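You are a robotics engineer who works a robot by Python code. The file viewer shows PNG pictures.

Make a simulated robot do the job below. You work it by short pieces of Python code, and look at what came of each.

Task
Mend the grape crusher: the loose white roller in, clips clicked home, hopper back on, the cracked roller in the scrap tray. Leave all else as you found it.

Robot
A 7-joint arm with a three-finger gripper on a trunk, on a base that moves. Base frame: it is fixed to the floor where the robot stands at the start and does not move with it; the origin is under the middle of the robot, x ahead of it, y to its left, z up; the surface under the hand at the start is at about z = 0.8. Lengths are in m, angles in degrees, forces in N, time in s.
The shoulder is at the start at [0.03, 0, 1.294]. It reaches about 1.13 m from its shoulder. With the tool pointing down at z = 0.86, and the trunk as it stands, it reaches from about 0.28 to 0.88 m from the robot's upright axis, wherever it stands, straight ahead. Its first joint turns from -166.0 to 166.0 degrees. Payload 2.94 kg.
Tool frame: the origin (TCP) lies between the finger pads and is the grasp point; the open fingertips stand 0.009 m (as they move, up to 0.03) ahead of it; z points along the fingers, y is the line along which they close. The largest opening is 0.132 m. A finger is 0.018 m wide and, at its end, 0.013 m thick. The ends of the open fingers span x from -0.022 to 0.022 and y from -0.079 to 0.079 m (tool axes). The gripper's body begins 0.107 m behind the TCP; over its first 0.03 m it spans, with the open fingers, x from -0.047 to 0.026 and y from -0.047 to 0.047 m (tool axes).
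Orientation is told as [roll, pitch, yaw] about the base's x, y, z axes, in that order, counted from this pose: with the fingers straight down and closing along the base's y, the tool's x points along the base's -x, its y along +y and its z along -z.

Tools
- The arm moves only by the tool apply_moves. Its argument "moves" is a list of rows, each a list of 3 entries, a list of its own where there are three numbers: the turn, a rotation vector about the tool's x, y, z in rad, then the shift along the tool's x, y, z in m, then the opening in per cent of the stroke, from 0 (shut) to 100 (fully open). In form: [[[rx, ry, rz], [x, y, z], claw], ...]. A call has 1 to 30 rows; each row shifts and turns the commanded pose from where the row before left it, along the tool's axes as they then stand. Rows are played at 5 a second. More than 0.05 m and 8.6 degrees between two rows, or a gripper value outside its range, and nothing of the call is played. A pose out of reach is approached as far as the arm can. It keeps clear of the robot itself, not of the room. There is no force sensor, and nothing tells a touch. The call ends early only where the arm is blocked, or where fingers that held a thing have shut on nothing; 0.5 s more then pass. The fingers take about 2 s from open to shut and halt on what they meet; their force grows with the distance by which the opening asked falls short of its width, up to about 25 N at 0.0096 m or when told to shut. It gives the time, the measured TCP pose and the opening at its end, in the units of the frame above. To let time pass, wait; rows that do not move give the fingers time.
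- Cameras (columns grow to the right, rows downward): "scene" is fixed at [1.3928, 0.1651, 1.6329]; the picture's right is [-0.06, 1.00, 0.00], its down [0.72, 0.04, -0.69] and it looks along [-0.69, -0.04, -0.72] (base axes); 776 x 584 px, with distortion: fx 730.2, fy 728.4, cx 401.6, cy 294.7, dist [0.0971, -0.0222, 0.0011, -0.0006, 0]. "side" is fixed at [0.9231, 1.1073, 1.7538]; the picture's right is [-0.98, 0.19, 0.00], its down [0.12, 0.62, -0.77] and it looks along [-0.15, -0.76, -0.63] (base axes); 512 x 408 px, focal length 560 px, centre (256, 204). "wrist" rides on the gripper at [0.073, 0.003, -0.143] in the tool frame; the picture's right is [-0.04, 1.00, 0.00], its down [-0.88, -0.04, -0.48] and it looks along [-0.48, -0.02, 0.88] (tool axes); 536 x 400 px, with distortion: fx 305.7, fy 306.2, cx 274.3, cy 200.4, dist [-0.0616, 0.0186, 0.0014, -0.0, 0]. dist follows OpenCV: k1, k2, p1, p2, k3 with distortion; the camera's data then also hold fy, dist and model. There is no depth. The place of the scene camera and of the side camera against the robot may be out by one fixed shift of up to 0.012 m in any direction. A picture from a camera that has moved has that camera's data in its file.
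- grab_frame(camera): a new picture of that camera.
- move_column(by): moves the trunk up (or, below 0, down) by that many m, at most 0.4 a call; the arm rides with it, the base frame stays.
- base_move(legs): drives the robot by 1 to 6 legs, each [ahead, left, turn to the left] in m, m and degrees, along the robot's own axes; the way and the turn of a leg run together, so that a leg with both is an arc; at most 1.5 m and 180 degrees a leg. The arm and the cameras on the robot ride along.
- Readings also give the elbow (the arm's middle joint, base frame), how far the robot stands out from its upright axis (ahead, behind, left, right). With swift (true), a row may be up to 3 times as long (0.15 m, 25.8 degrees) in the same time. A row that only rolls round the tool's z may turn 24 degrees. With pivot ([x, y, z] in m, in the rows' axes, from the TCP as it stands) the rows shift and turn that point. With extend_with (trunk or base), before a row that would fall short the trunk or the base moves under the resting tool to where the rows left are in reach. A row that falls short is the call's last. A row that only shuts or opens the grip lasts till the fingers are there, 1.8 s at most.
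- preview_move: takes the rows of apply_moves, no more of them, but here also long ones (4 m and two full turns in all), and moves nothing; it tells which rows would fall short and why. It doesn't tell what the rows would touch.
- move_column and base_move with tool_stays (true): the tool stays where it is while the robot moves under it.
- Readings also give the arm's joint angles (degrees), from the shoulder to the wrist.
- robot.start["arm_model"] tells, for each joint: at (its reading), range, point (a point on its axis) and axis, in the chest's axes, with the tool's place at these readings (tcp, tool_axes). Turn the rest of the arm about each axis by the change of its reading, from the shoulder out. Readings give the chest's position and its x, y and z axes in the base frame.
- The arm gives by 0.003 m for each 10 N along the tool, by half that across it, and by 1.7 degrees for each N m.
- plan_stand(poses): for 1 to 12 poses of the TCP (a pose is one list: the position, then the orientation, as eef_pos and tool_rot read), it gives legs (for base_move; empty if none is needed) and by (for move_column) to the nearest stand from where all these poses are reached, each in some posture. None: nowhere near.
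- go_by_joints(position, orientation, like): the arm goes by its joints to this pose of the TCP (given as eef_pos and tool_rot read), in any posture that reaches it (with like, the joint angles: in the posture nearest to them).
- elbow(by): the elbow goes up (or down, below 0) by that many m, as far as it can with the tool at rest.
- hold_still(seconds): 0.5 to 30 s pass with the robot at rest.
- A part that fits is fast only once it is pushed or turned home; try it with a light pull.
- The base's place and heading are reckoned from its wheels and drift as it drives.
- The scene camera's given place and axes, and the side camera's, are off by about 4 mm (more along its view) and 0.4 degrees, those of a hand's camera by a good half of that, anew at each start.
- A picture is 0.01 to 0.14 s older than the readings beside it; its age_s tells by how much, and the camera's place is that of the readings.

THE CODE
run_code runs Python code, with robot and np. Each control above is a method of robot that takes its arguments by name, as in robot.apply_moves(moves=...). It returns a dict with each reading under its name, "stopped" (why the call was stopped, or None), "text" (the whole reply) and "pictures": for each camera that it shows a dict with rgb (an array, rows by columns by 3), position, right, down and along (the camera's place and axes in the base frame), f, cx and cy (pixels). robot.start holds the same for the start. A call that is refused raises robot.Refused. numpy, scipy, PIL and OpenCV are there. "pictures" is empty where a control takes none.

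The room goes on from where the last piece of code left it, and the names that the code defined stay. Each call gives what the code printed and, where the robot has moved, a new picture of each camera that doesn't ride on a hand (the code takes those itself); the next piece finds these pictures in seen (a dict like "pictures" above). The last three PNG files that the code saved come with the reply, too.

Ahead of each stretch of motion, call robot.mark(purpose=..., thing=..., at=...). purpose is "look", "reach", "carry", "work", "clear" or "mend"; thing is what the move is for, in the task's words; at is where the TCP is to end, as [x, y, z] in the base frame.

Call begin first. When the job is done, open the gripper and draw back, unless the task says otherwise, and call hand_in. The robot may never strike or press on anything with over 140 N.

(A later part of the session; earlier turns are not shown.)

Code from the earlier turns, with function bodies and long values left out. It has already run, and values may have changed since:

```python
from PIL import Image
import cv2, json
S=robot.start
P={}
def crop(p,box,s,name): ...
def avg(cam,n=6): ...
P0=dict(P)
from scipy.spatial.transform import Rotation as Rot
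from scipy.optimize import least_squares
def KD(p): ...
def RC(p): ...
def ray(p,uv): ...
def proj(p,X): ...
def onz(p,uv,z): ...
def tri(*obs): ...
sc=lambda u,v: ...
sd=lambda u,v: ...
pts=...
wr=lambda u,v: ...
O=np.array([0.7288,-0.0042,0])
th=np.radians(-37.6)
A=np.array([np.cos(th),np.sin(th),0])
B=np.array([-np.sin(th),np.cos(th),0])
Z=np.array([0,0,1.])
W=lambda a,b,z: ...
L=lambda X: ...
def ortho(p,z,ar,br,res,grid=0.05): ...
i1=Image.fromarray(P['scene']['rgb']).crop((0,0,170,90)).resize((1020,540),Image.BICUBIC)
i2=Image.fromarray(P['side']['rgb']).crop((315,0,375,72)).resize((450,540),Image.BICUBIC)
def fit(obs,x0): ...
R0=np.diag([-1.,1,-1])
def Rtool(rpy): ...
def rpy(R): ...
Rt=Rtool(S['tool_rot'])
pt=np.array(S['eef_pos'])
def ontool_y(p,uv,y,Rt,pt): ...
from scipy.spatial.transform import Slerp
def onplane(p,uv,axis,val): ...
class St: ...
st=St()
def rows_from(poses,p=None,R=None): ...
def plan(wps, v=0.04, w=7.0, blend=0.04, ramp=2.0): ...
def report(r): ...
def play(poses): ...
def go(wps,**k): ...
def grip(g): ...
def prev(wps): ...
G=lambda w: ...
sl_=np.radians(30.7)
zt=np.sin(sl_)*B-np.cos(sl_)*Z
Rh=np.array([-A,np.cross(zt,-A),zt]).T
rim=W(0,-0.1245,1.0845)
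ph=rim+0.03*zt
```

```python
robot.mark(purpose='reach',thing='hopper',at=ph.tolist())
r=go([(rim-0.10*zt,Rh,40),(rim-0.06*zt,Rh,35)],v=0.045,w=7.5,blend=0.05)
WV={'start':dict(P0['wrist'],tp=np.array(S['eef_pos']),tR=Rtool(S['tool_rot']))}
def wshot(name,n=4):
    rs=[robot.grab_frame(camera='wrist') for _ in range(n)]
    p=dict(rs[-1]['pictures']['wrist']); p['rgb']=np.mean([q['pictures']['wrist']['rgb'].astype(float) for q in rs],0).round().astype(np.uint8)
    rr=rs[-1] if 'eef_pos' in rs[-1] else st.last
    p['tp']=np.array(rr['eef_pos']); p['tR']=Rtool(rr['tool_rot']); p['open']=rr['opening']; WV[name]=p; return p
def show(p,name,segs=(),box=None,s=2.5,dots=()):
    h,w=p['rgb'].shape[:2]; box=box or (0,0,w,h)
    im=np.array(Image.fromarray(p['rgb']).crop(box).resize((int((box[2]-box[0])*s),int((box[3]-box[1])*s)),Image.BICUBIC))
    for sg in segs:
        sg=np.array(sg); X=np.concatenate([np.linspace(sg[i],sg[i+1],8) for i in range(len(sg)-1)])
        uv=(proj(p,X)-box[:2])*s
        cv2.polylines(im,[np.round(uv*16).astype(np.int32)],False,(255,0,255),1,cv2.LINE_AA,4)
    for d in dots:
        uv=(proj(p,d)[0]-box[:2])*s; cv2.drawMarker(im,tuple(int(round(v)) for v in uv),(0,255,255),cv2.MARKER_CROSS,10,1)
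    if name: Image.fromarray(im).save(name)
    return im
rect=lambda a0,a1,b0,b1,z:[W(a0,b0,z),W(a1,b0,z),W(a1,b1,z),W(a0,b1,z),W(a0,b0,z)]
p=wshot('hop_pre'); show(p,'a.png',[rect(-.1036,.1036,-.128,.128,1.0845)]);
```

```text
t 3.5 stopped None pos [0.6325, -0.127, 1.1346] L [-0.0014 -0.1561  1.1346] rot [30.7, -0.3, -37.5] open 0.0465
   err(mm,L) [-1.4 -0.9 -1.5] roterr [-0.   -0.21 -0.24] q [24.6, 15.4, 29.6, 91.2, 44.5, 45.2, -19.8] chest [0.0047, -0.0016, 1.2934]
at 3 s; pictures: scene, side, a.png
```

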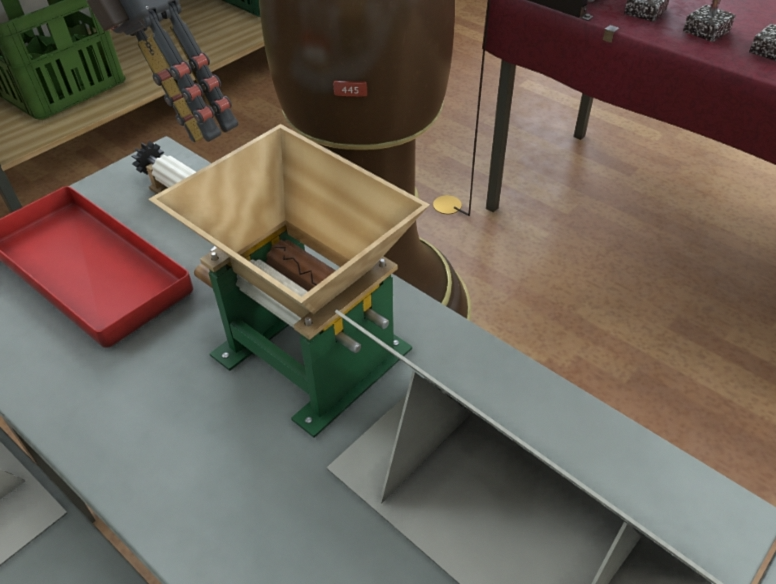

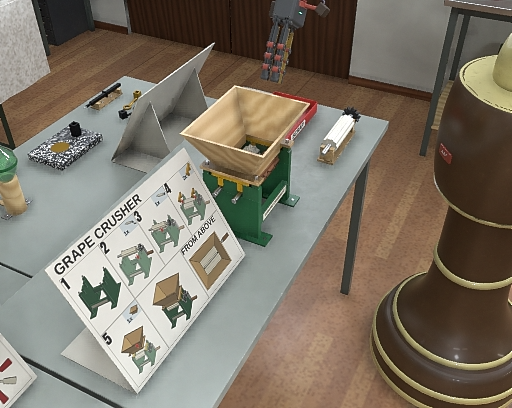

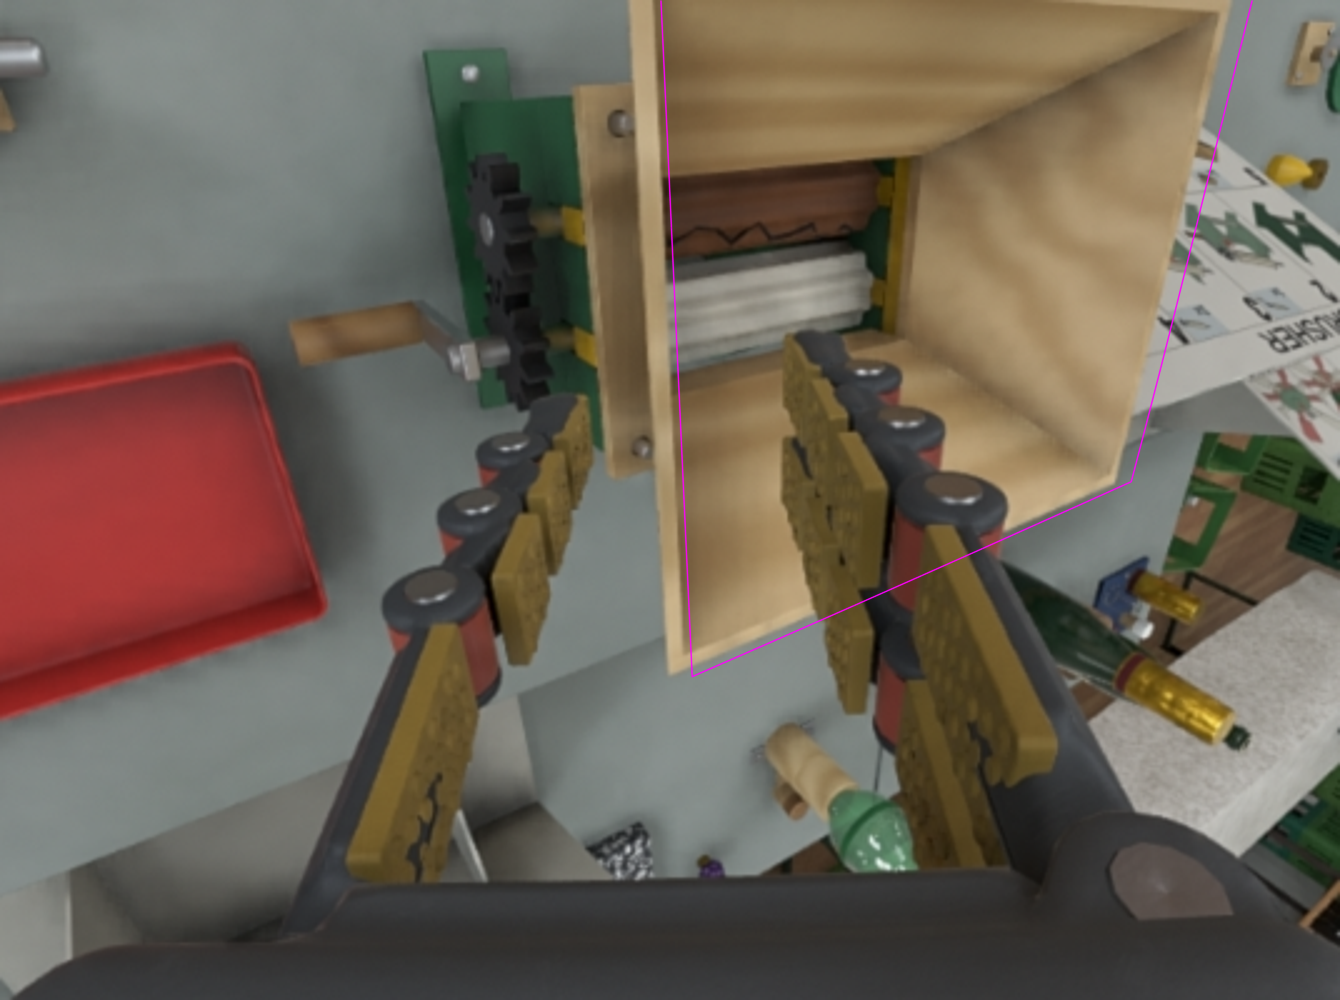

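```python
FV={'start':(P0['scene'],P0['side'])}
def fshot(name):
    FV[name]=(avg('scene',3),avg('side',3)); return FV[name]
s1,s2=fshot('hop_pre')
show(s1,'a.png',box=(130,20,250,150),s=9);show(s2,'b.png',box=(250,0,330,90),s=12);show(WV['hop_pre'],'c.png',box=(140,0,420,280),s=5);
```

```text
scene diff 0.8030321753048063
side diff 0.8954934512867647
at 3 s; pictures: a.png, b.png, c.png
```

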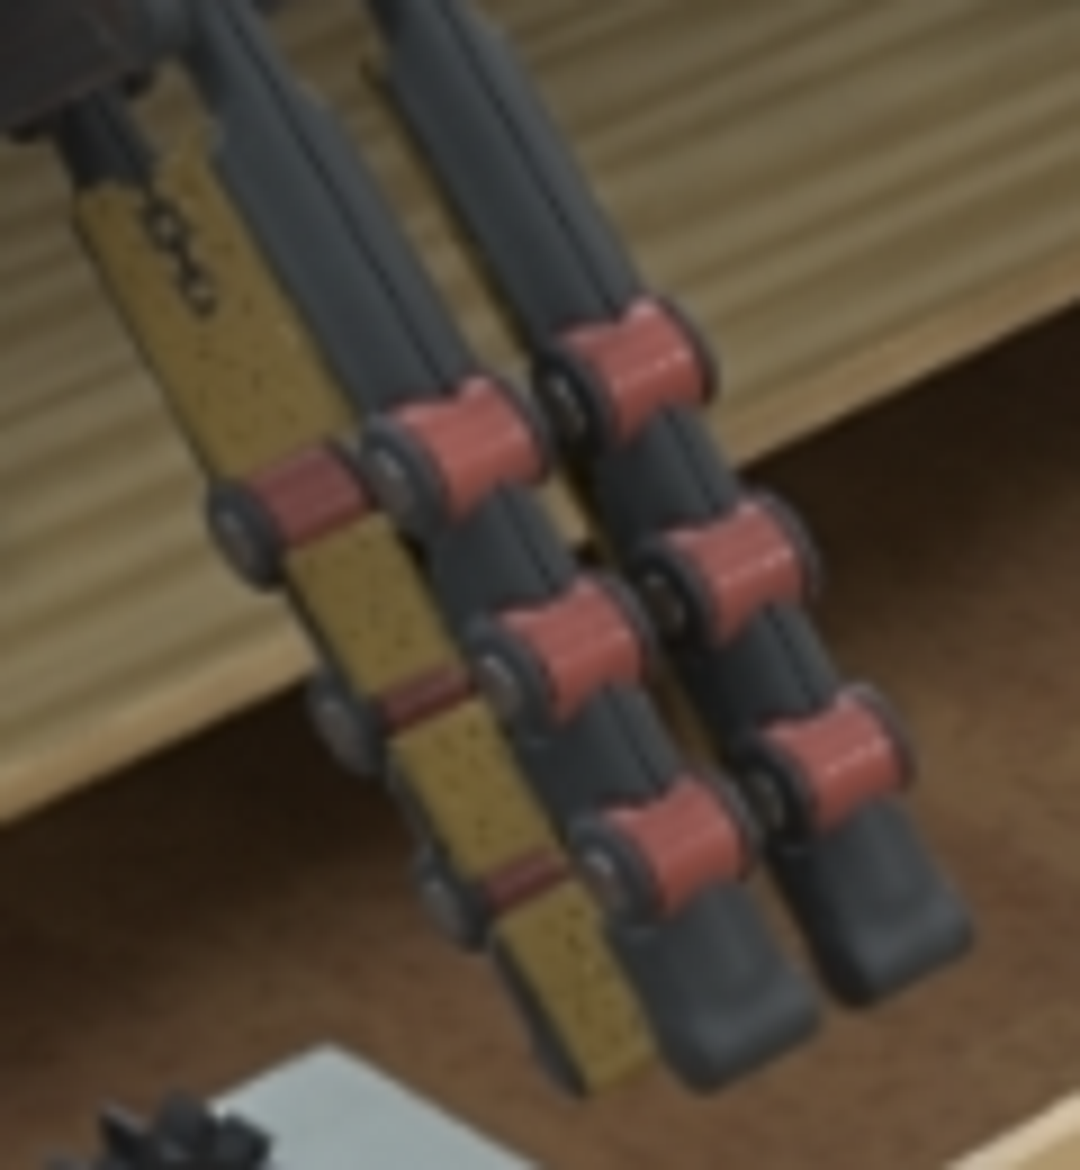

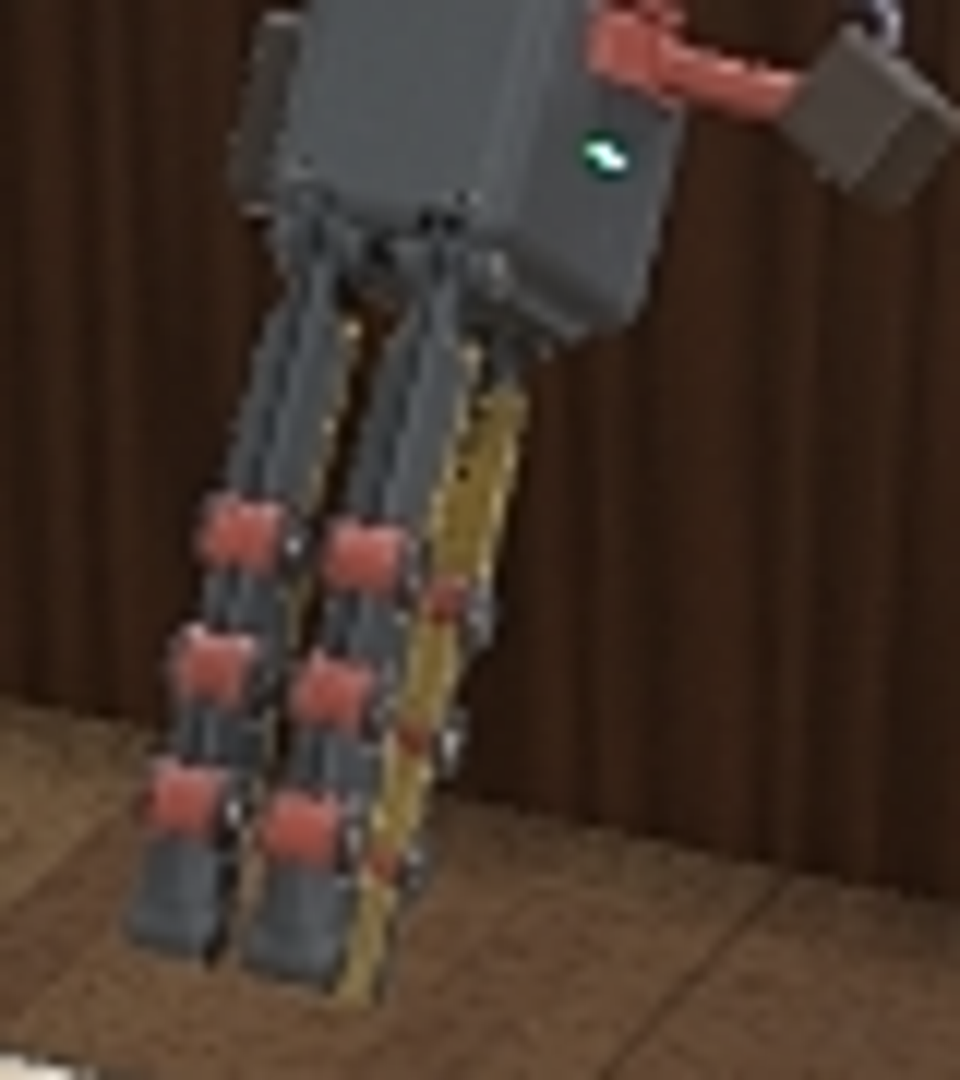

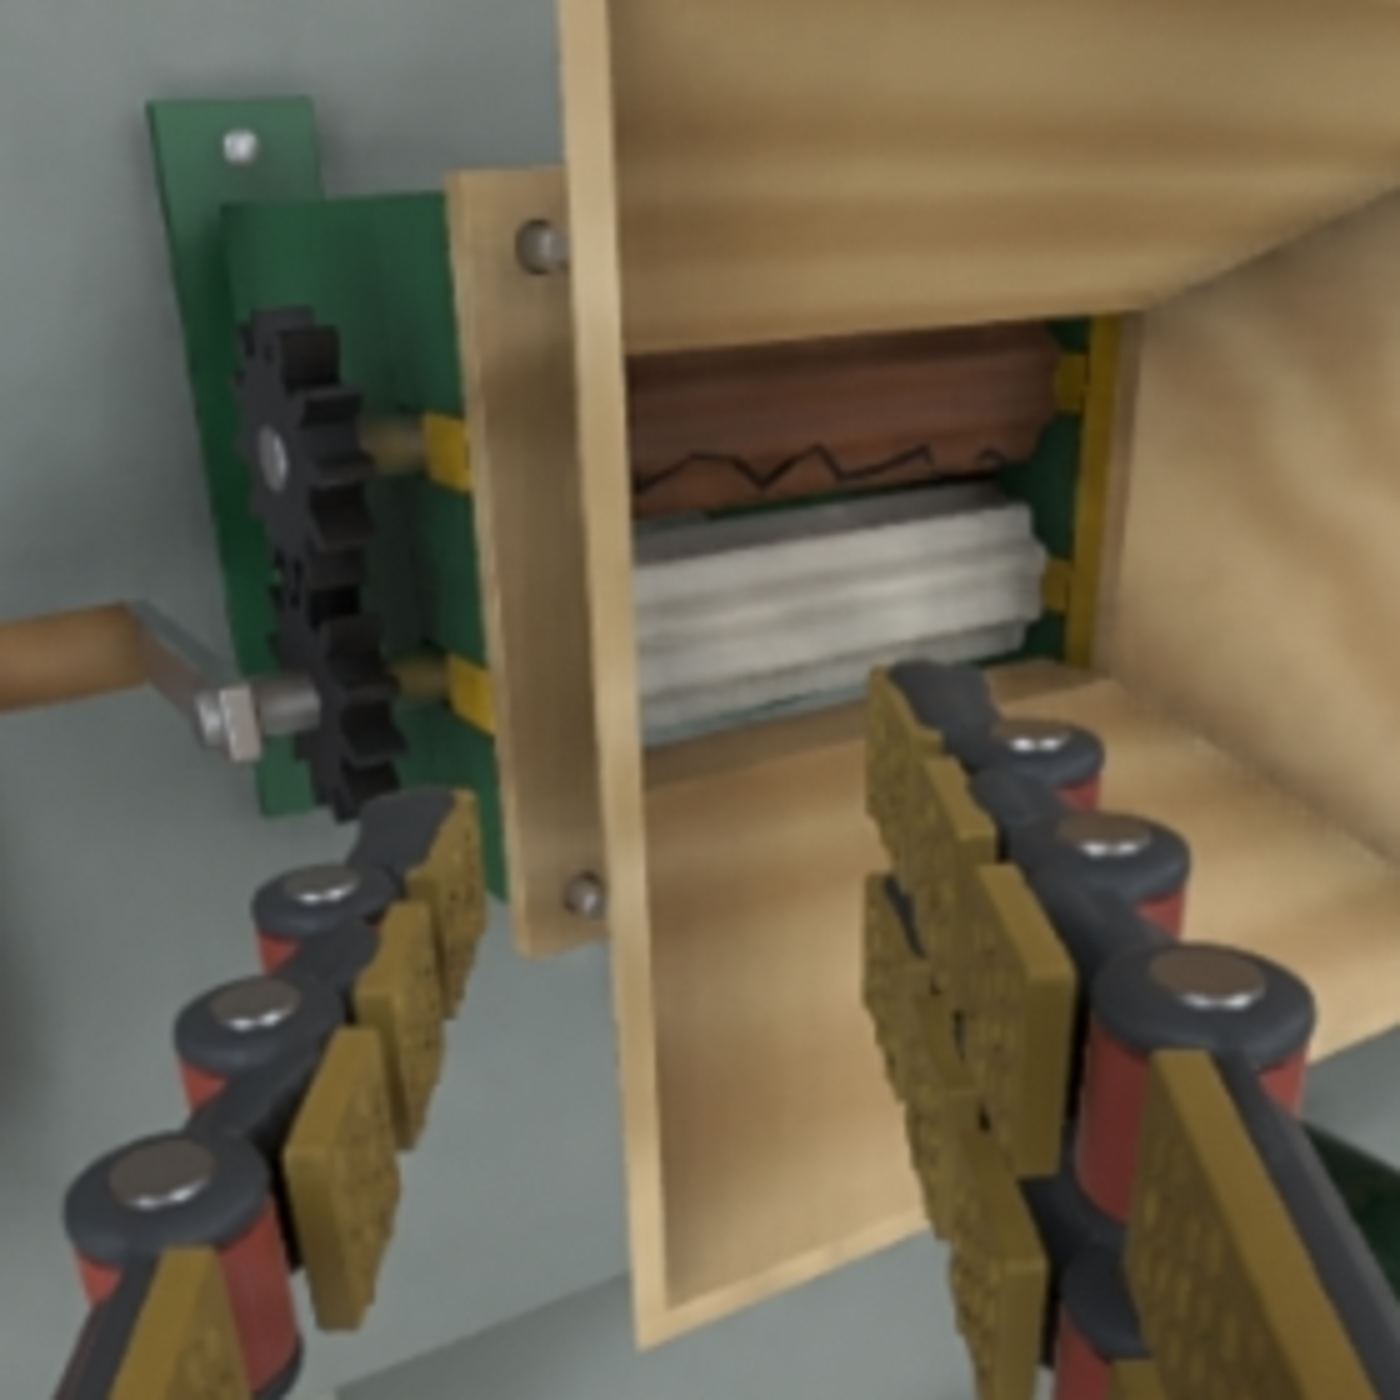

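```python
PR={} # name:(prior,sigma)
def par(n,v,s): PR[n]=(np.atleast_1d(np.array(v,float)),np.broadcast_to(np.array(s,float),np.atleast_1d(v).shape))
for c in ['scene','side']: par(c+'_p',[0,0,0],0.008); par(c+'_r',[0,0,0],np.radians(.4))
par('wrist_p',[0,0,0],0.0025); par('wrist_r',[0,0,0],np.radians(.3))
par('cr',[0,0,0],[.05,.05,.05])
par('kz',[-.078,-.051,-.026],.02); par('ky',[.011,.011,.011],.005); par('kx',[.010,.013],[.002,.0005])
par('tip_start',[.009],.0005); par('tip_hop_pre',[.028],.005)
OB=[]
def view(cam,v): return WV[v] if cam=='wrist' else FV[v][0 if cam=='scene' else 1]
def cal(p,cam,X=None):
    X=X or SOL; q=dict(p); R=RC(p); q['position']=p['position']+R@X[cam+'_p']; R2=R@Rot.from_rotvec(X[cam+'_r']).as_matrix()
    q['right'],q['down'],q['along']=R2.T; return q
O0=O.copy(); th0=th
def point(X,spec,v):
    k=spec[0]
    if k=='c':
        _,n,sa,sb=spec; t=th0+X['cr'][2]; a=np.array([np.cos(t),np.sin(t),0]); b=np.array([-np.sin(t),np.cos(t),0])
        return O0+np.r_[X['cr'][:2],0]+sa*X[n][0]*a+sb*X[n][1]*b+X[n][2]*Z
    if k=='w': return X[spec[1]]
    if k=='k':
        _,f,side,j=spec; w=WV[v].get('open',.132)
        t=np.array([f*X['kx'][1]+side*X['kx'][0],(1 if f else -1)*(w/2+X['ky'][j]),X['tip_'+v][0]+X['kz'][j]])
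        return WV[v]['tp']+WV[v]['tR']@t
    if k=='t':
        _,f,side=spec; w=WV[v].get('open',.132)
        t=np.array([f*X['kx'][1]+side*X['pad'][0],(1 if f else -1)*(w/2+X['pad'][1]),X['tip_'+v][0]+X['pad'][2]])
        return WV[v]['tp']+WV[v]['tR']@t
par('pad',[.008,0,-.0005],[.001,.0005,.0007])
def ob(cam,v,spec,uv,org=(0,0),s=1,sig=.5): OB.append((cam,v,spec,np.array(uv)/s+org,sig))
def solve(verbose=True):
    global SOL
    ks=list(PR); ix=np.cumsum([0]+[len(PR[k][0]) for k in ks])
    un=lambda x:{k:PR[k][0]+PR[k][1]*x[ix[i]:ix[i+1]] for i,k in enumerate(ks)}
    def f(x):
        X=un(x); cs={}; out=[x]
        for cam,v,spec,uv,sig in OB:
            if (cam,v) not in cs: cs[cam,v]=cal(view(cam,v),cam,X)
            out.append((proj(cs[cam,v],point(X,spec,v))[0]-uv)/sig)
        return np.concatenate(out)
    r=least_squares(f,np.zeros(ix[-1]),loss='soft_l1',f_scale=2.,diff_step=None); SOL=un(r.x)
    sdv=np.sqrt(np.diag(np.linalg.inv(r.jac.T@r.jac)))
    if verbose:
        for i,k in enumerate(ks): print(k,SOL[k],'+-',PR[k][1]*sdv[ix[i]:ix[i+1]])
    res=r.fun[ix[-1]:].reshape(-1,2); print('rms',np.sqrt((res**2).mean()))
    for o,e in zip(OB,res):
        if np.linalg.norm(e)>2.5: print('  out',o[:3],e*o[4])
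for n,v in dict(rimo=[.1036,.128,1.0845],rimi=[.097,.121,1.0845],neck=[.04,.066,.9925],pin=[.065,.085,.995],flo=[.077,.098,.986],shaft=[.026,.122,.935],screw=[.089,.085,.812],footo=[.1,.106,.81],footi=[.1,.064,.81]).items(): par(n,v,.03)
for spec,uv in [(('rimo',-1,-1),(598,50)),(('rimo',-1,1),(1119,331)),(('rimo',1,1),(674,676)),(('rimo',1,-1),(136,314)),(('rimi',-1,-1),(598,65)),(('rimi',-1,1),(1093,331)),(('rimi',1,1),(672,654)),(('rimi',1,-1),(163,314)),(('neck',-1,-1),(616,389)),(('screw',1,-1),(403,857)),(('screw',1,1),(694,1085)),(('footo',-1,1),(1057,830)),(('footo',1,1),(713,1135)),(('footo',1,-1),(349,852)),(('footi',1,1),(636,1077)),(('footi',1,-1),(418,904))]: ob('scene','start',('c',)+spec,uv,(110,110),3.5,.6)
for spec,uv in [(('pin',-1,1),(922,95)),(('pin',1,1),(253,625)),(('flo',-1,1),(1060,135)),(('flo',1,1),(265,778)),(('shaft',-1,1),(946,668)),(('shaft',1,1),(696,884)),(('screw',-1,1),(1043,831))]: ob('scene','start',('c',)+spec,uv,(280,250),9)
for spec,uv in [(('pin',1,-1),(258,393)),(('flo',1,-1),(136,440))]: ob('scene','start',('c',)+spec,uv,(185,210),9)
for spec,uv in [(('rimo',-1,-1),(840,203)),(('rimo',-1,1),(560,528)),(('rimo',1,1),(57,381)),(('rimo',1,-1),(388,91)),(('neck',1,-1),(456,385)),(('pin',-1,1),(519,641)),(('pin',1,1),(222,546)),(('pin',-1,-1),(703,419)),(('flo',-1,1),(531,686)),(('flo',1,1),(177,582)),(('shaft',-1,1),(383,789)),(('shaft',1,1),(266,752)),(('screw',-1,1),(568,1010)),(('screw',-1,-1),(736,776)),(('footo',-1,1),(571,1055)),(('footo',-1,-1),(780,761))]: ob('side','start',('c',)+spec,uv,(170,70),6,.6)
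for spec,uv in [(('screw',-1,-1),(240,146)),(('footo',-1,-1),(153,102)),(('footi',-1,-1),(311,97)),(('footo',1,-1),(266,815)),(('flo',-1,-1),(459,173)),(('flo',1,-1),(531,955)),(('rimo',1,-1),(640,1349)),(('rimi',1,-1),(665,1308)),(('neck',-1,1),(1143,309)),(('neck',1,1),(1111,679))]: ob('wrist','hop_pre',('c',)+spec,uv,(140,0),5)
ob('wrist','hop_pre',('c','rimo',1,1),(1117,480),s=2.5,sig=.8); ob('wrist','hop_pre',('c','rimi',-1,1),(1215,13),s=2.5,sig=.8)
ob('wrist','start',('c','screw',1,-1),(823,599),s=2,sig=.8); ob('wrist','start',('c','footo',1,-1),(795,592),s=2,sig=1)
for j,(a,b) in enumerate([((163,1172),(1207,975)),((255,1001),(1102,833)),((320,882),(1034,738))]):
    ob('wrist','hop_pre',('k',0,1,j),a,(140,0),5); ob('wrist','hop_pre',('k',1,1,j),b,(140,0),5)
for spec,uv in [((0,1),(472,793)),((1,1),(871,671)),((-1,1),(867,877))]: ob('wrist','hop_pre',('t',)+spec,uv,(140,0),5,1)
for spec,uv in [((0,1,0),(47,554)),((0,1,1),(139,461)),((0,1,2),(208,400)),((1,1,1),(985,370)),((1,1,2),(905,320))]: ob('wrist','start',('k',)+spec,uv,s=2,sig=1)
for spec,uv in [((0,1),(303,352)),((1,1),(803,285)),((-1,1),(787,376))]: ob('wrist','start',('t',)+spec,uv,s=2,sig=1)
for f,l in [(0,[(232,533),(334,722),(440,900)]),(-1,[(388,478),(497,682),(600,874)]),(1,[(563,403),(662,600),(765,797)])]:
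    for j,uv in enumerate(l): ob('scene','hop_pre',('k',f,-1,j),uv,(130,20),9,.6)
for f,l in [(0,[(73,66),(120,173),(163,275)]),(-1,[(740,122),(772,229),(799,331)])]:
    for j,uv in enumerate(l): ob('scene','start',('k',f,-1,j),uv,(0,0),6,.6)
for f,l in [(-1,[(240,533),(212,667),(186,798)]),(1,[(365,558),(333,692),(301,828)])]:
    for j,uv in enumerate(l): ob('side','hop_pre',('k',f,0,j),np.array(uv)+[8,0],(250,0),12,1)
for spec,uv in [((-1,1,0),(292,546)),((-1,1,2),(233,815)),((0,1,1),(452,742))]: ob('side','hop_pre',('k',)+spec,uv,(250,0),12,.7)
for f,l in [(-1,[(1268,275),(1261,346),(1254,412)]),(1,[(1339,270),(1330,342),(1323,408)])]:
    for j,uv in enumerate(l): ob('side','start',('k',f,0,j),np.array(uv)-[1023,0],(315,0),7.5,1)
par('gear0',[.335,-.349,.849],.03)
ob('scene','start',('w','gear0'),sc(130,167),sig=1.5);ob('side','start',('w','gear0'),sd(1088,272),sig=1.5);ob('wrist','start',('w','gear0'),wr(575,118),sig=1.5)
import time; t0=time.time(); solve(); print(time.time()-t0)
```

```text
scene_p [-0.0051 -0.0011  0.0043] +- [0.0017 0.002  0.0029]
scene_r [-0.0046  0.0005  0.0038] +- [0.0015 0.0014 0.0011]
side_p [ 0.0062 -0.0018  0.0045] +- [0.004  0.0041 0.0049]
side_r [-0.0026 -0.0031  0.0011] +- [0.0028 0.0029 0.0021]
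wrist_p [-0.0009  0.0005  0.0014] +- [0.0003 0.0008 0.0009]
wrist_r [ 0.0008 -0.0006 -0.0017] +- [0.002  0.0017 0.0013]
cr [-0.0035 -0.0051 -0.0011] +- [0.0007 0.0009 0.0016]
kz [-0.0803 -0.0543 -0.0285] +- [0.0011 0.0012 0.0012]
ky [0.0139 0.0135 0.0129] +- [0.0002 0.0002 0.0002]
kx [0.0104 0.0131] +- [0.0004 0.0002]
tip_start [0.009] +- [0.0005]
tip_hop_pre [0.0285] +- [0.0006]
pad [ 0.0092  0.0003 -0.0004] +- [0.0006 0.0003 0.0007]
rimo [0.1039 0.1279 1.0782] +- [0.0005 0.0005 0.0012]
rimi [0.098  0.1215 1.0773] +- [0.0005 0.0005 0.0013]
neck [0.0446 0.0717 0.981 ] +- [0.0005 0.0013 0.0019]
pin [0.0654 0.0852 0.9884] +- [0.0004 0.0005 0.0015]
flo [0.0778 0.099  0.9797] +- [0.0004 0.0005 0.0015]
shaft [0.0259 0.1231 0.9281] +- [0.0005 0.0008 0.0018]
screw [0.0884 0.0854 0.8054] +- [0.0005 0.0005 0.002 ]
footo [0.0994 0.1066 0.8023] +- [0.0005 0.0006 0.0021]
footi [0.0996 0.0637 0.8029] +- [0.0006 0.0006 0.0022]
gear0 [ 0.3349 -0.3498  0.8438] +- [0.0015 0.0015 0.0033]
rms 0.5926672112487552
3.7986645698547363
at 3 s; pictures: none, as the robot has not moved
```

```python
def setframe():
    global O,A,B,th
    O=O0+np.r_[SOL['cr'][:2],0]; th=th0+SOL['cr'][2]
    A=np.array([np.cos(th),np.sin(th),0]); B=np.array([-np.sin(th),np.cos(th),0])
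setframe()
def sync():
    st.p=np.array(st.last['eef_pos']); st.R=Rtool(st.last['tool_rot'])
sync()
sl_=np.radians(27.4)
zt=np.sin(sl_)*B-np.cos(sl_)*Z; Rh=np.array([-A,np.cross(zt,-A),zt]).T
rim=W(0,-0.1247,1.078); ph=rim+0.035*zt
robot.mark(purpose='reach',thing='hopper',at=ph.tolist())
r=go([(rim-0.025*zt,Rh,28),(ph,Rh,18)],v=0.03,blend=0.02)
p=wshot('hop_in'); show(cal(p,'wrist'),'a.png',[rect(-.1039,.1039,-.1279,.1279,1.0782)]);
r=grip(0)
p=wshot('hop_grip'); show(cal(p,'wrist'),'b.png',[rect(-.1039,.1039,-.1279,.1279,1.0782)]);
```

```text
t 5.2 stopped None pos [0.6573, -0.0943, 1.0493] L [-0.0019 -0.1089  1.0493] rot [27.4, 0.2, -37.9] open 0.025
   err(mm,L) [-1.9 -0.3  2.4] roterr [-0.    0.07  0.3 ] q [19.3, 22.8, 32.4, 87.3, 46.0, 37.4, -18.6] chest [0.0066, -0.0008, 1.2933]
t 6.8 stopped None pos [0.6573, -0.0946, 1.0498] L [-0.0017 -0.1091  1.0498] rot [27.1, 0.4, -37.9] open 0.0053
   err(mm,L) [-1.7 -0.5  2.9] roterr [0.3  0.25 0.39] q [19.3, 22.8, 32.2, 87.3, 45.5, 37.5, -18.2] chest [0.0067, -0.0009, 1.2933]
at 7 s; pictures: scene, side, a.png, b.png
```

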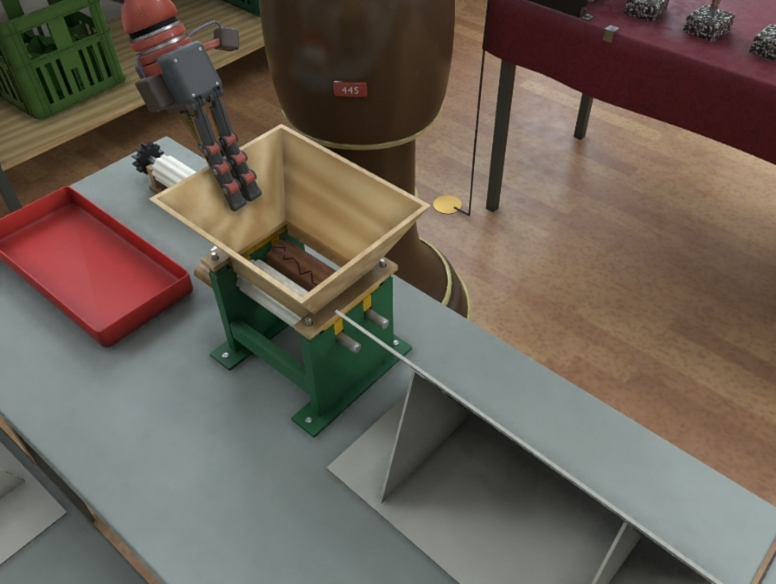

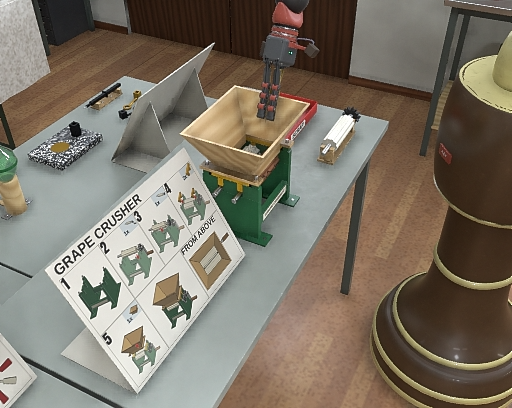

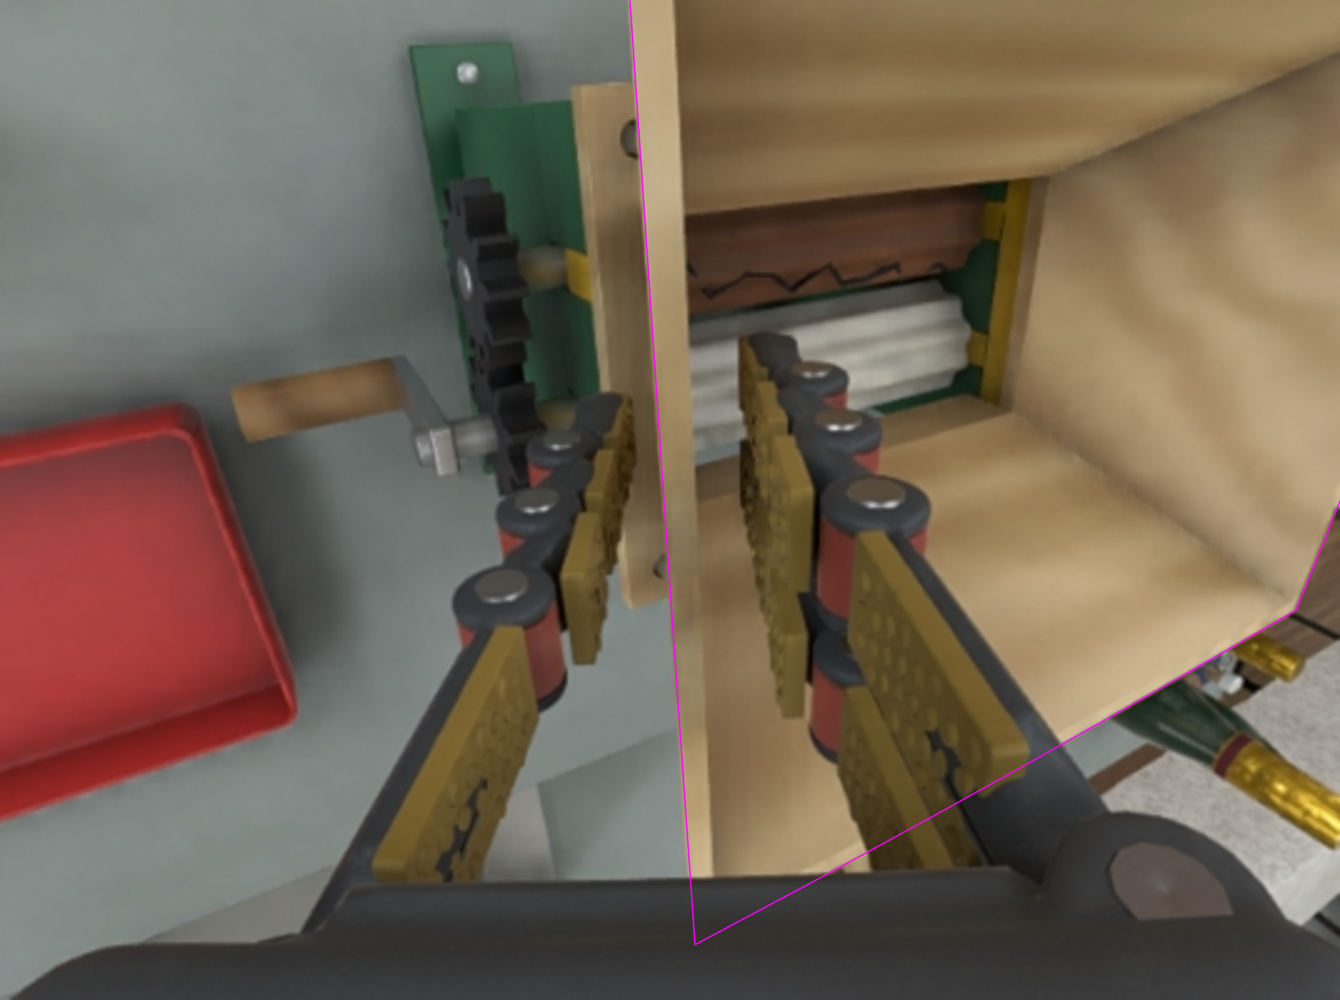

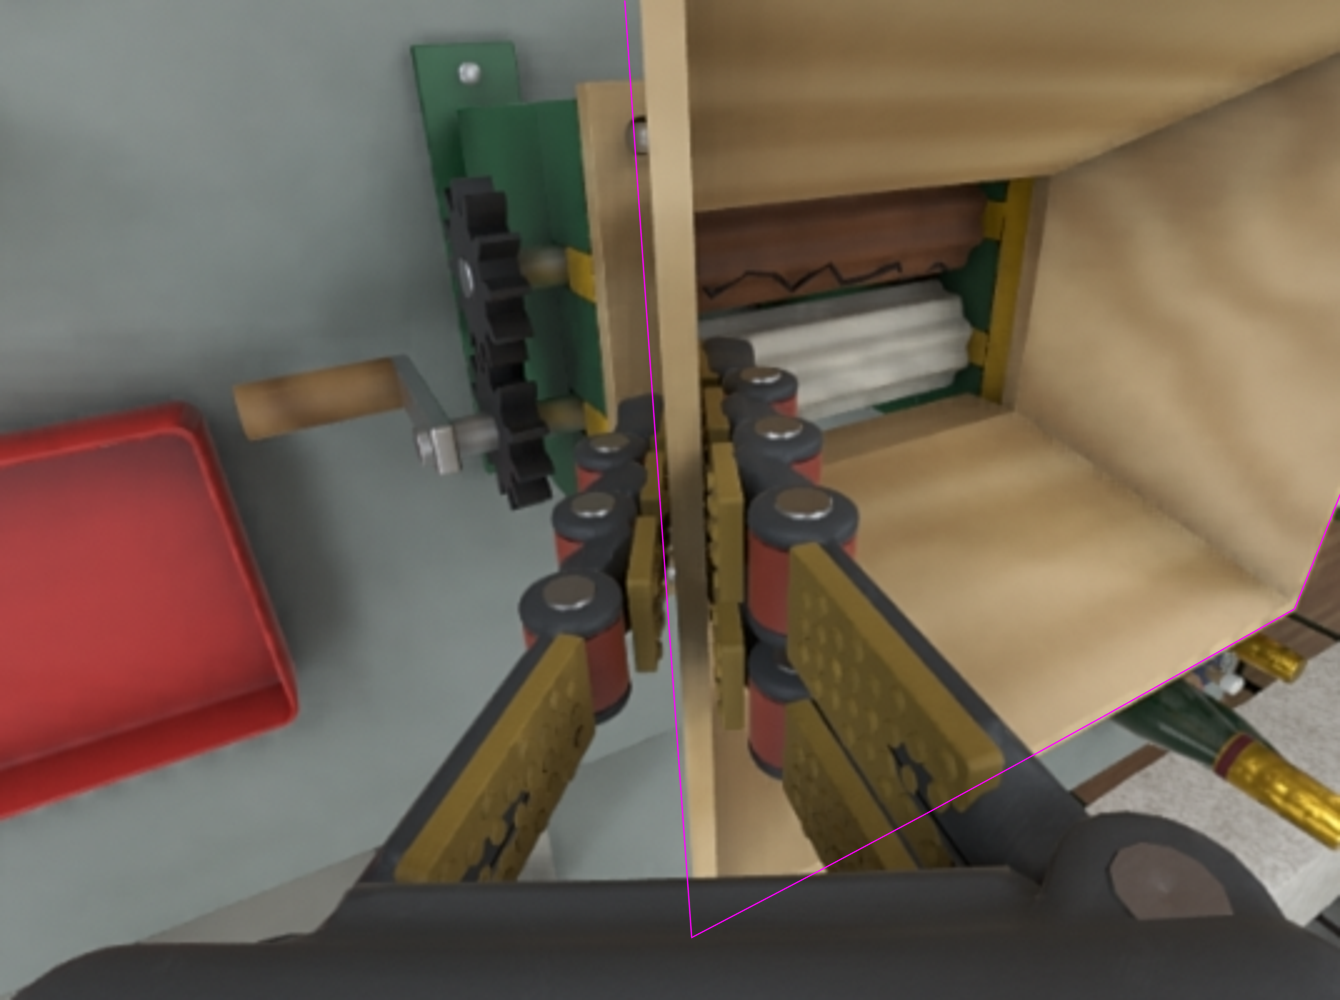

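```python
hop_home=(np.array(st.last['eef_pos']),Rtool(st.last['tool_rot']))
fshot('hop_grip')
dA,dB=0.225,-0.04
robot.mark(purpose='carry',thing='hopper',at=(ph+dA*A+dB*B-0.165*Z).tolist())
r=go([(ph+0.055*Z,Rh,0)],v=0.015)
p=wshot('hop_lift'); show(cal(p,'wrist'),'a.png');
s1,s2=fshot('hop_lift')
show(s1,'b.png',box=(110,70,450,410),s=3.5);show(s2,'c.png',box=(170,50,380,240),s=6);
```

```text
scene diff 0.8028975721414113
side diff 0.8947562423406863
t 8.3 stopped None pos [0.6587, -0.0942, 1.1045] L [-0.0008 -0.1079  1.1045] rot [27.0, 0.2, -37.8] open 0.0053
   err(mm,L) [-0.8  0.7  2.6] roterr [0.4  0.12 0.21] q [19.2, 19.3, 29.2, 88.7, 41.1, 41.2, -12.5] chest [0.007, -0.0006, 1.2933]
scene diff 0.8012933672268512
side diff 0.8938466988357843
at 8 s; pictures: scene, side, a.png, b.png, c.png
```

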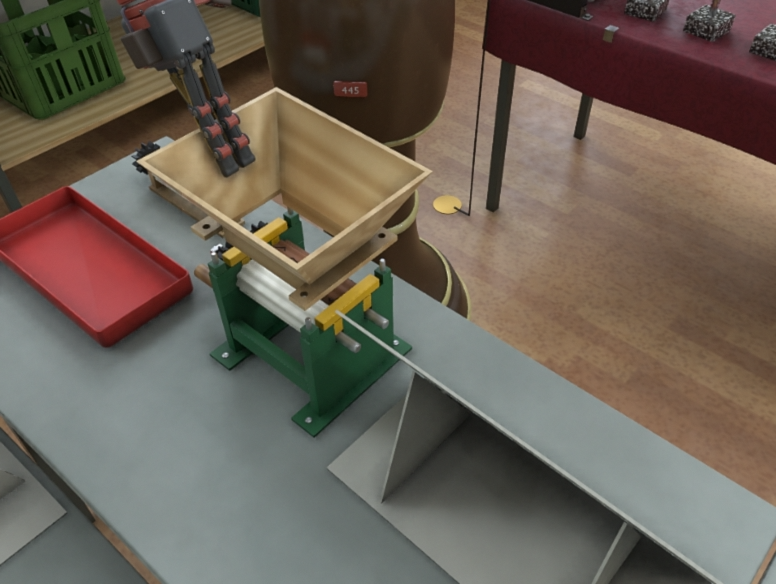

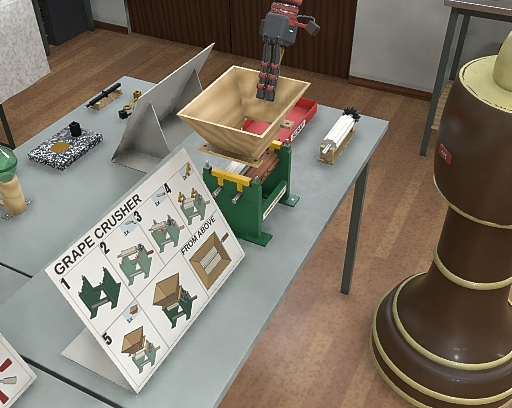

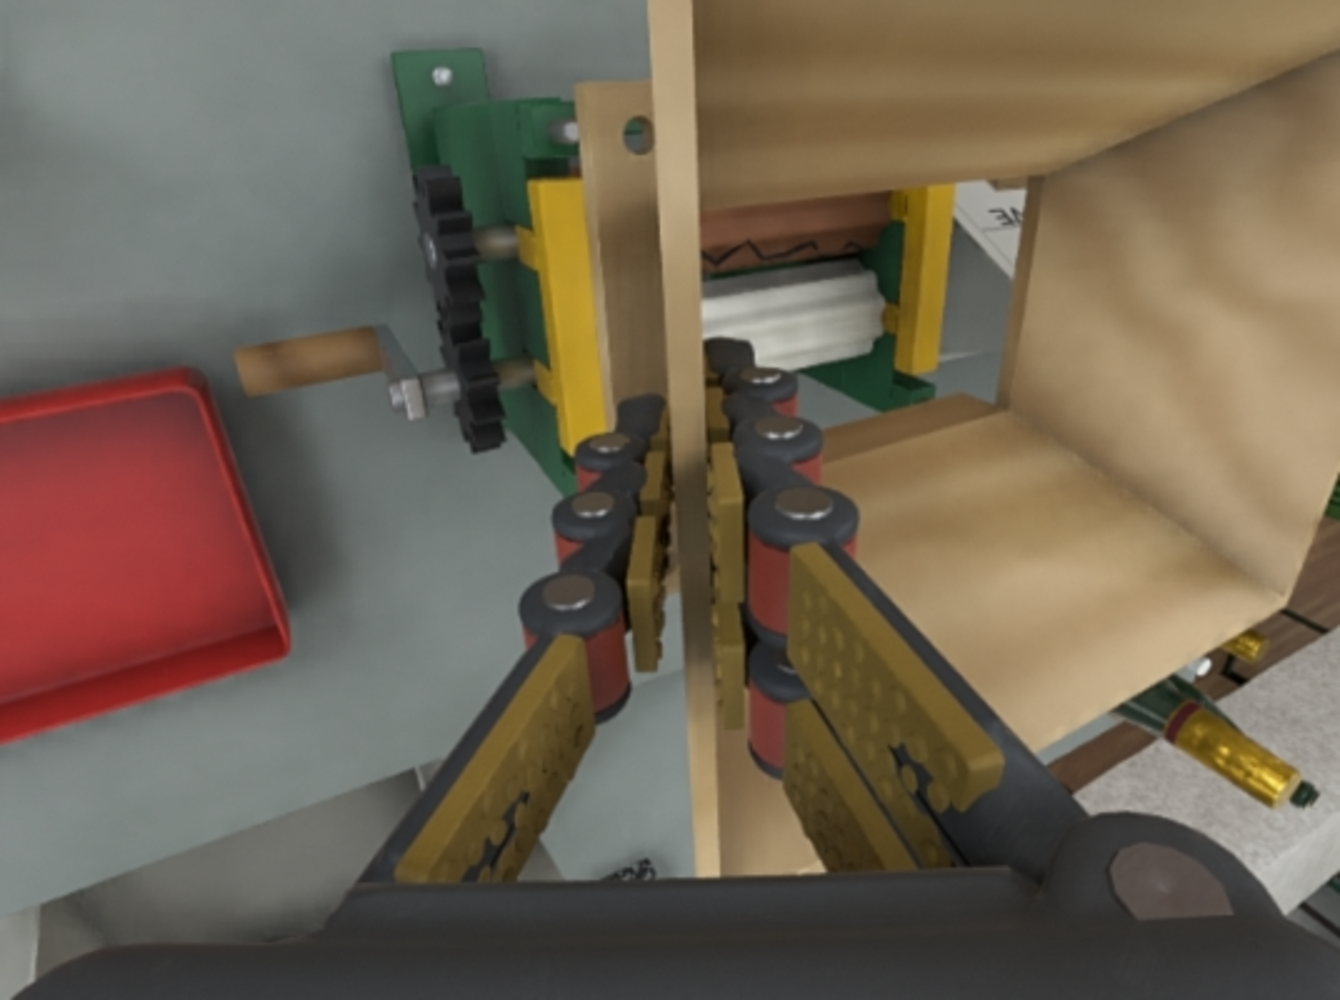

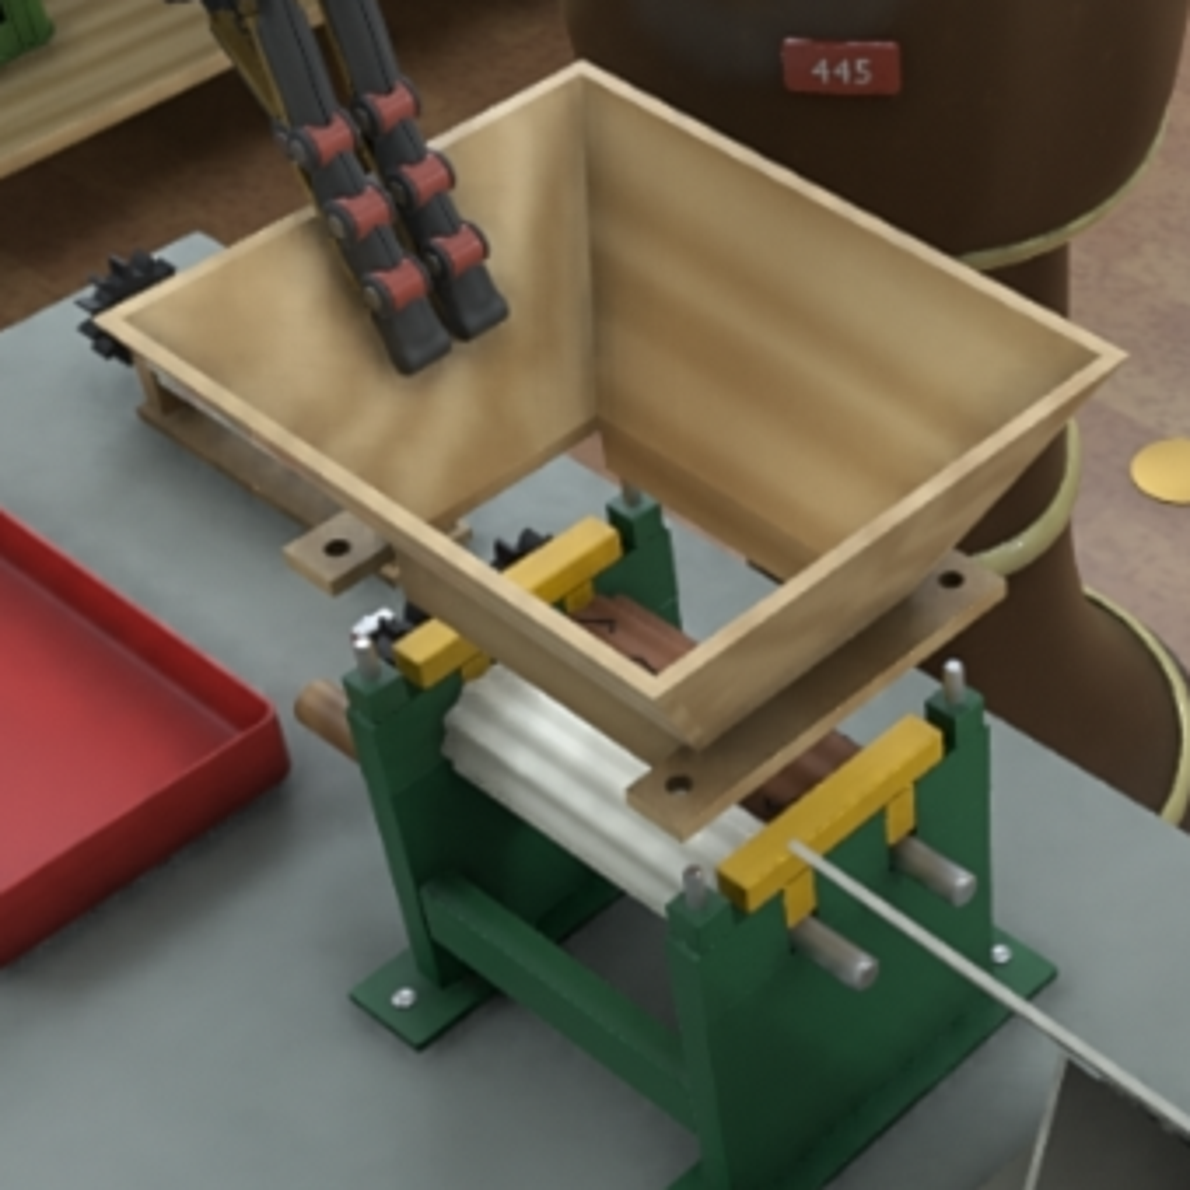

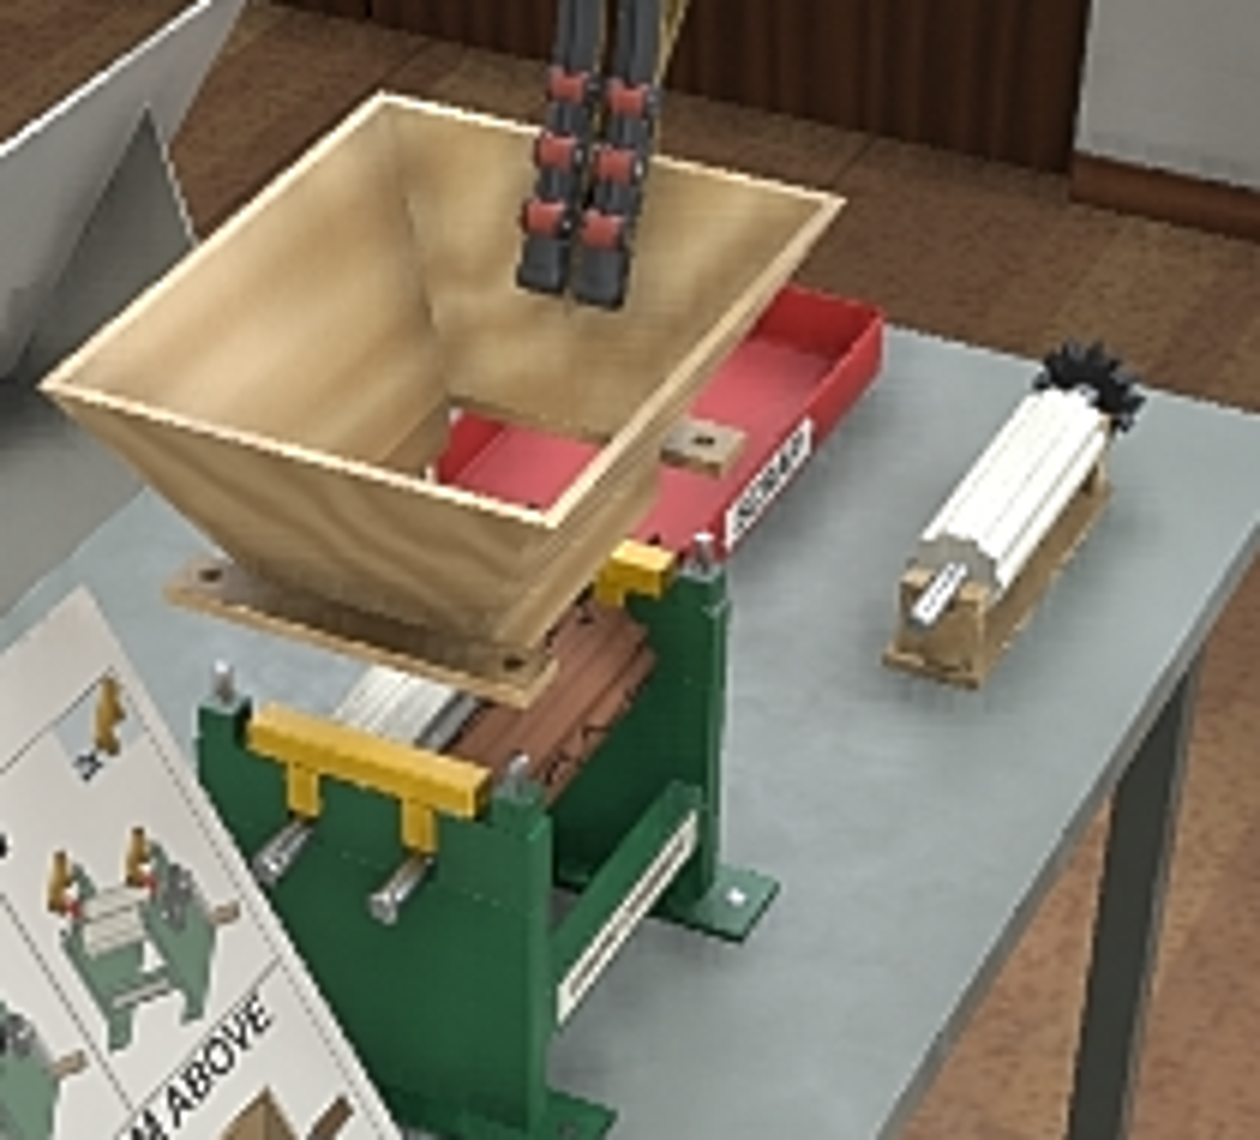

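```python
def fitpose(obs,ref,x0=None,verbose=True):
    # obs: (cam, model point in crusher coords, uv). pose: rot about ref, then shift
    ref=np.array(ref,float)
    def T(x,m): return W(*(Rot.from_rotvec(x[3:]).apply(np.array(m)-ref)+ref+x[:3]))
    def f(x): return np.concatenate([proj(c,T(x,m))[0]-uv for c,m,uv in obs])
    r=least_squares(f,np.zeros(6) if x0 is None else x0,x_scale=.01)
    if verbose: print('shift mm',(r.x[:3]*1000).round(1),'rot deg',np.degrees(r.x[3:]).round(2),'res',r.fun.round(1))
    return r.x
M=lambda n,sa,sb:SOL[n]*[sa,sb,1]
U=lambda uv,org,s:np.array(uv)/s+org
c1,c2,cw=cal(s1,'scene'),cal(s2,'side'),cal(p,'wrist')
obs=[(c1,M(*m),U(uv,(110,70),3.5)) for m,uv in [(('rimo',-1,-1),(582,60)),(('rimo',-1,1),(1130,355)),(('rimo',1,1),(656,700)),(('rimo',1,-1),(93,320)),(('neck',-1,-1),(597,415))]]
obs+=[(c2,M(*m),U(uv,(170,50),6)) for m,uv in [(('rimo',-1,-1),(846,200)),(('rimo',-1,1),(553,528)),(('rimo',1,1),(39,388)),(('rimo',1,-1),(381,91))]]
obs+=[(cw,M(*m),U(uv,(0,0),2.5)) for m,uv in [(('rimo',1,1),(1287,600)),(('neck',-1,1),(1045,175)),(('neck',1,1),(1009,409)),(('flo',-1,-1),(583,83))]]
x=fitpose(obs,[0,0,.975])
print('skirt',onplane(c1,U((606,468),(110,70),3.5),0,-.0446+x[0]),onplane(c1,U((597,415),(110,70),3.5),0,-.0446+x[0]),onplane(cw,U((963,394),(0,0),2.5),0,.0446+x[0]),onplane(cw,U((1009,409),(0,0),2.5),0,.0446+x[0]))
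show(c1,'a.png',box=(280,250,410,370),s=9);show(c2,'b.png',box=(195,130,305,250),s=10);show(c1,'c.png',box=(280,380,350,445),s=12);
```

```text
shift mm [ 1.1  1.2 53.2] rot deg [-1.2   0.03 -0.07] res [-0.1 -0.2 -0.1  0.2  0.5  0.4  0.2 -0.   0.3  0.1 -0.2 -0.3  0.   0.2
 -0.2  0.  -0.5  0.2  0.6  1.5 -0.4 -0.5 -0.2 -0.3 -0.3 -0.2]
skirt [-0.0435 -0.0705  1.0107] [-0.0435 -0.0708  1.0357] [0.0457 0.0693 1.0111] [0.0457 0.0722 1.0335]
at 8 s; pictures: a.png, b.png, c.png
```

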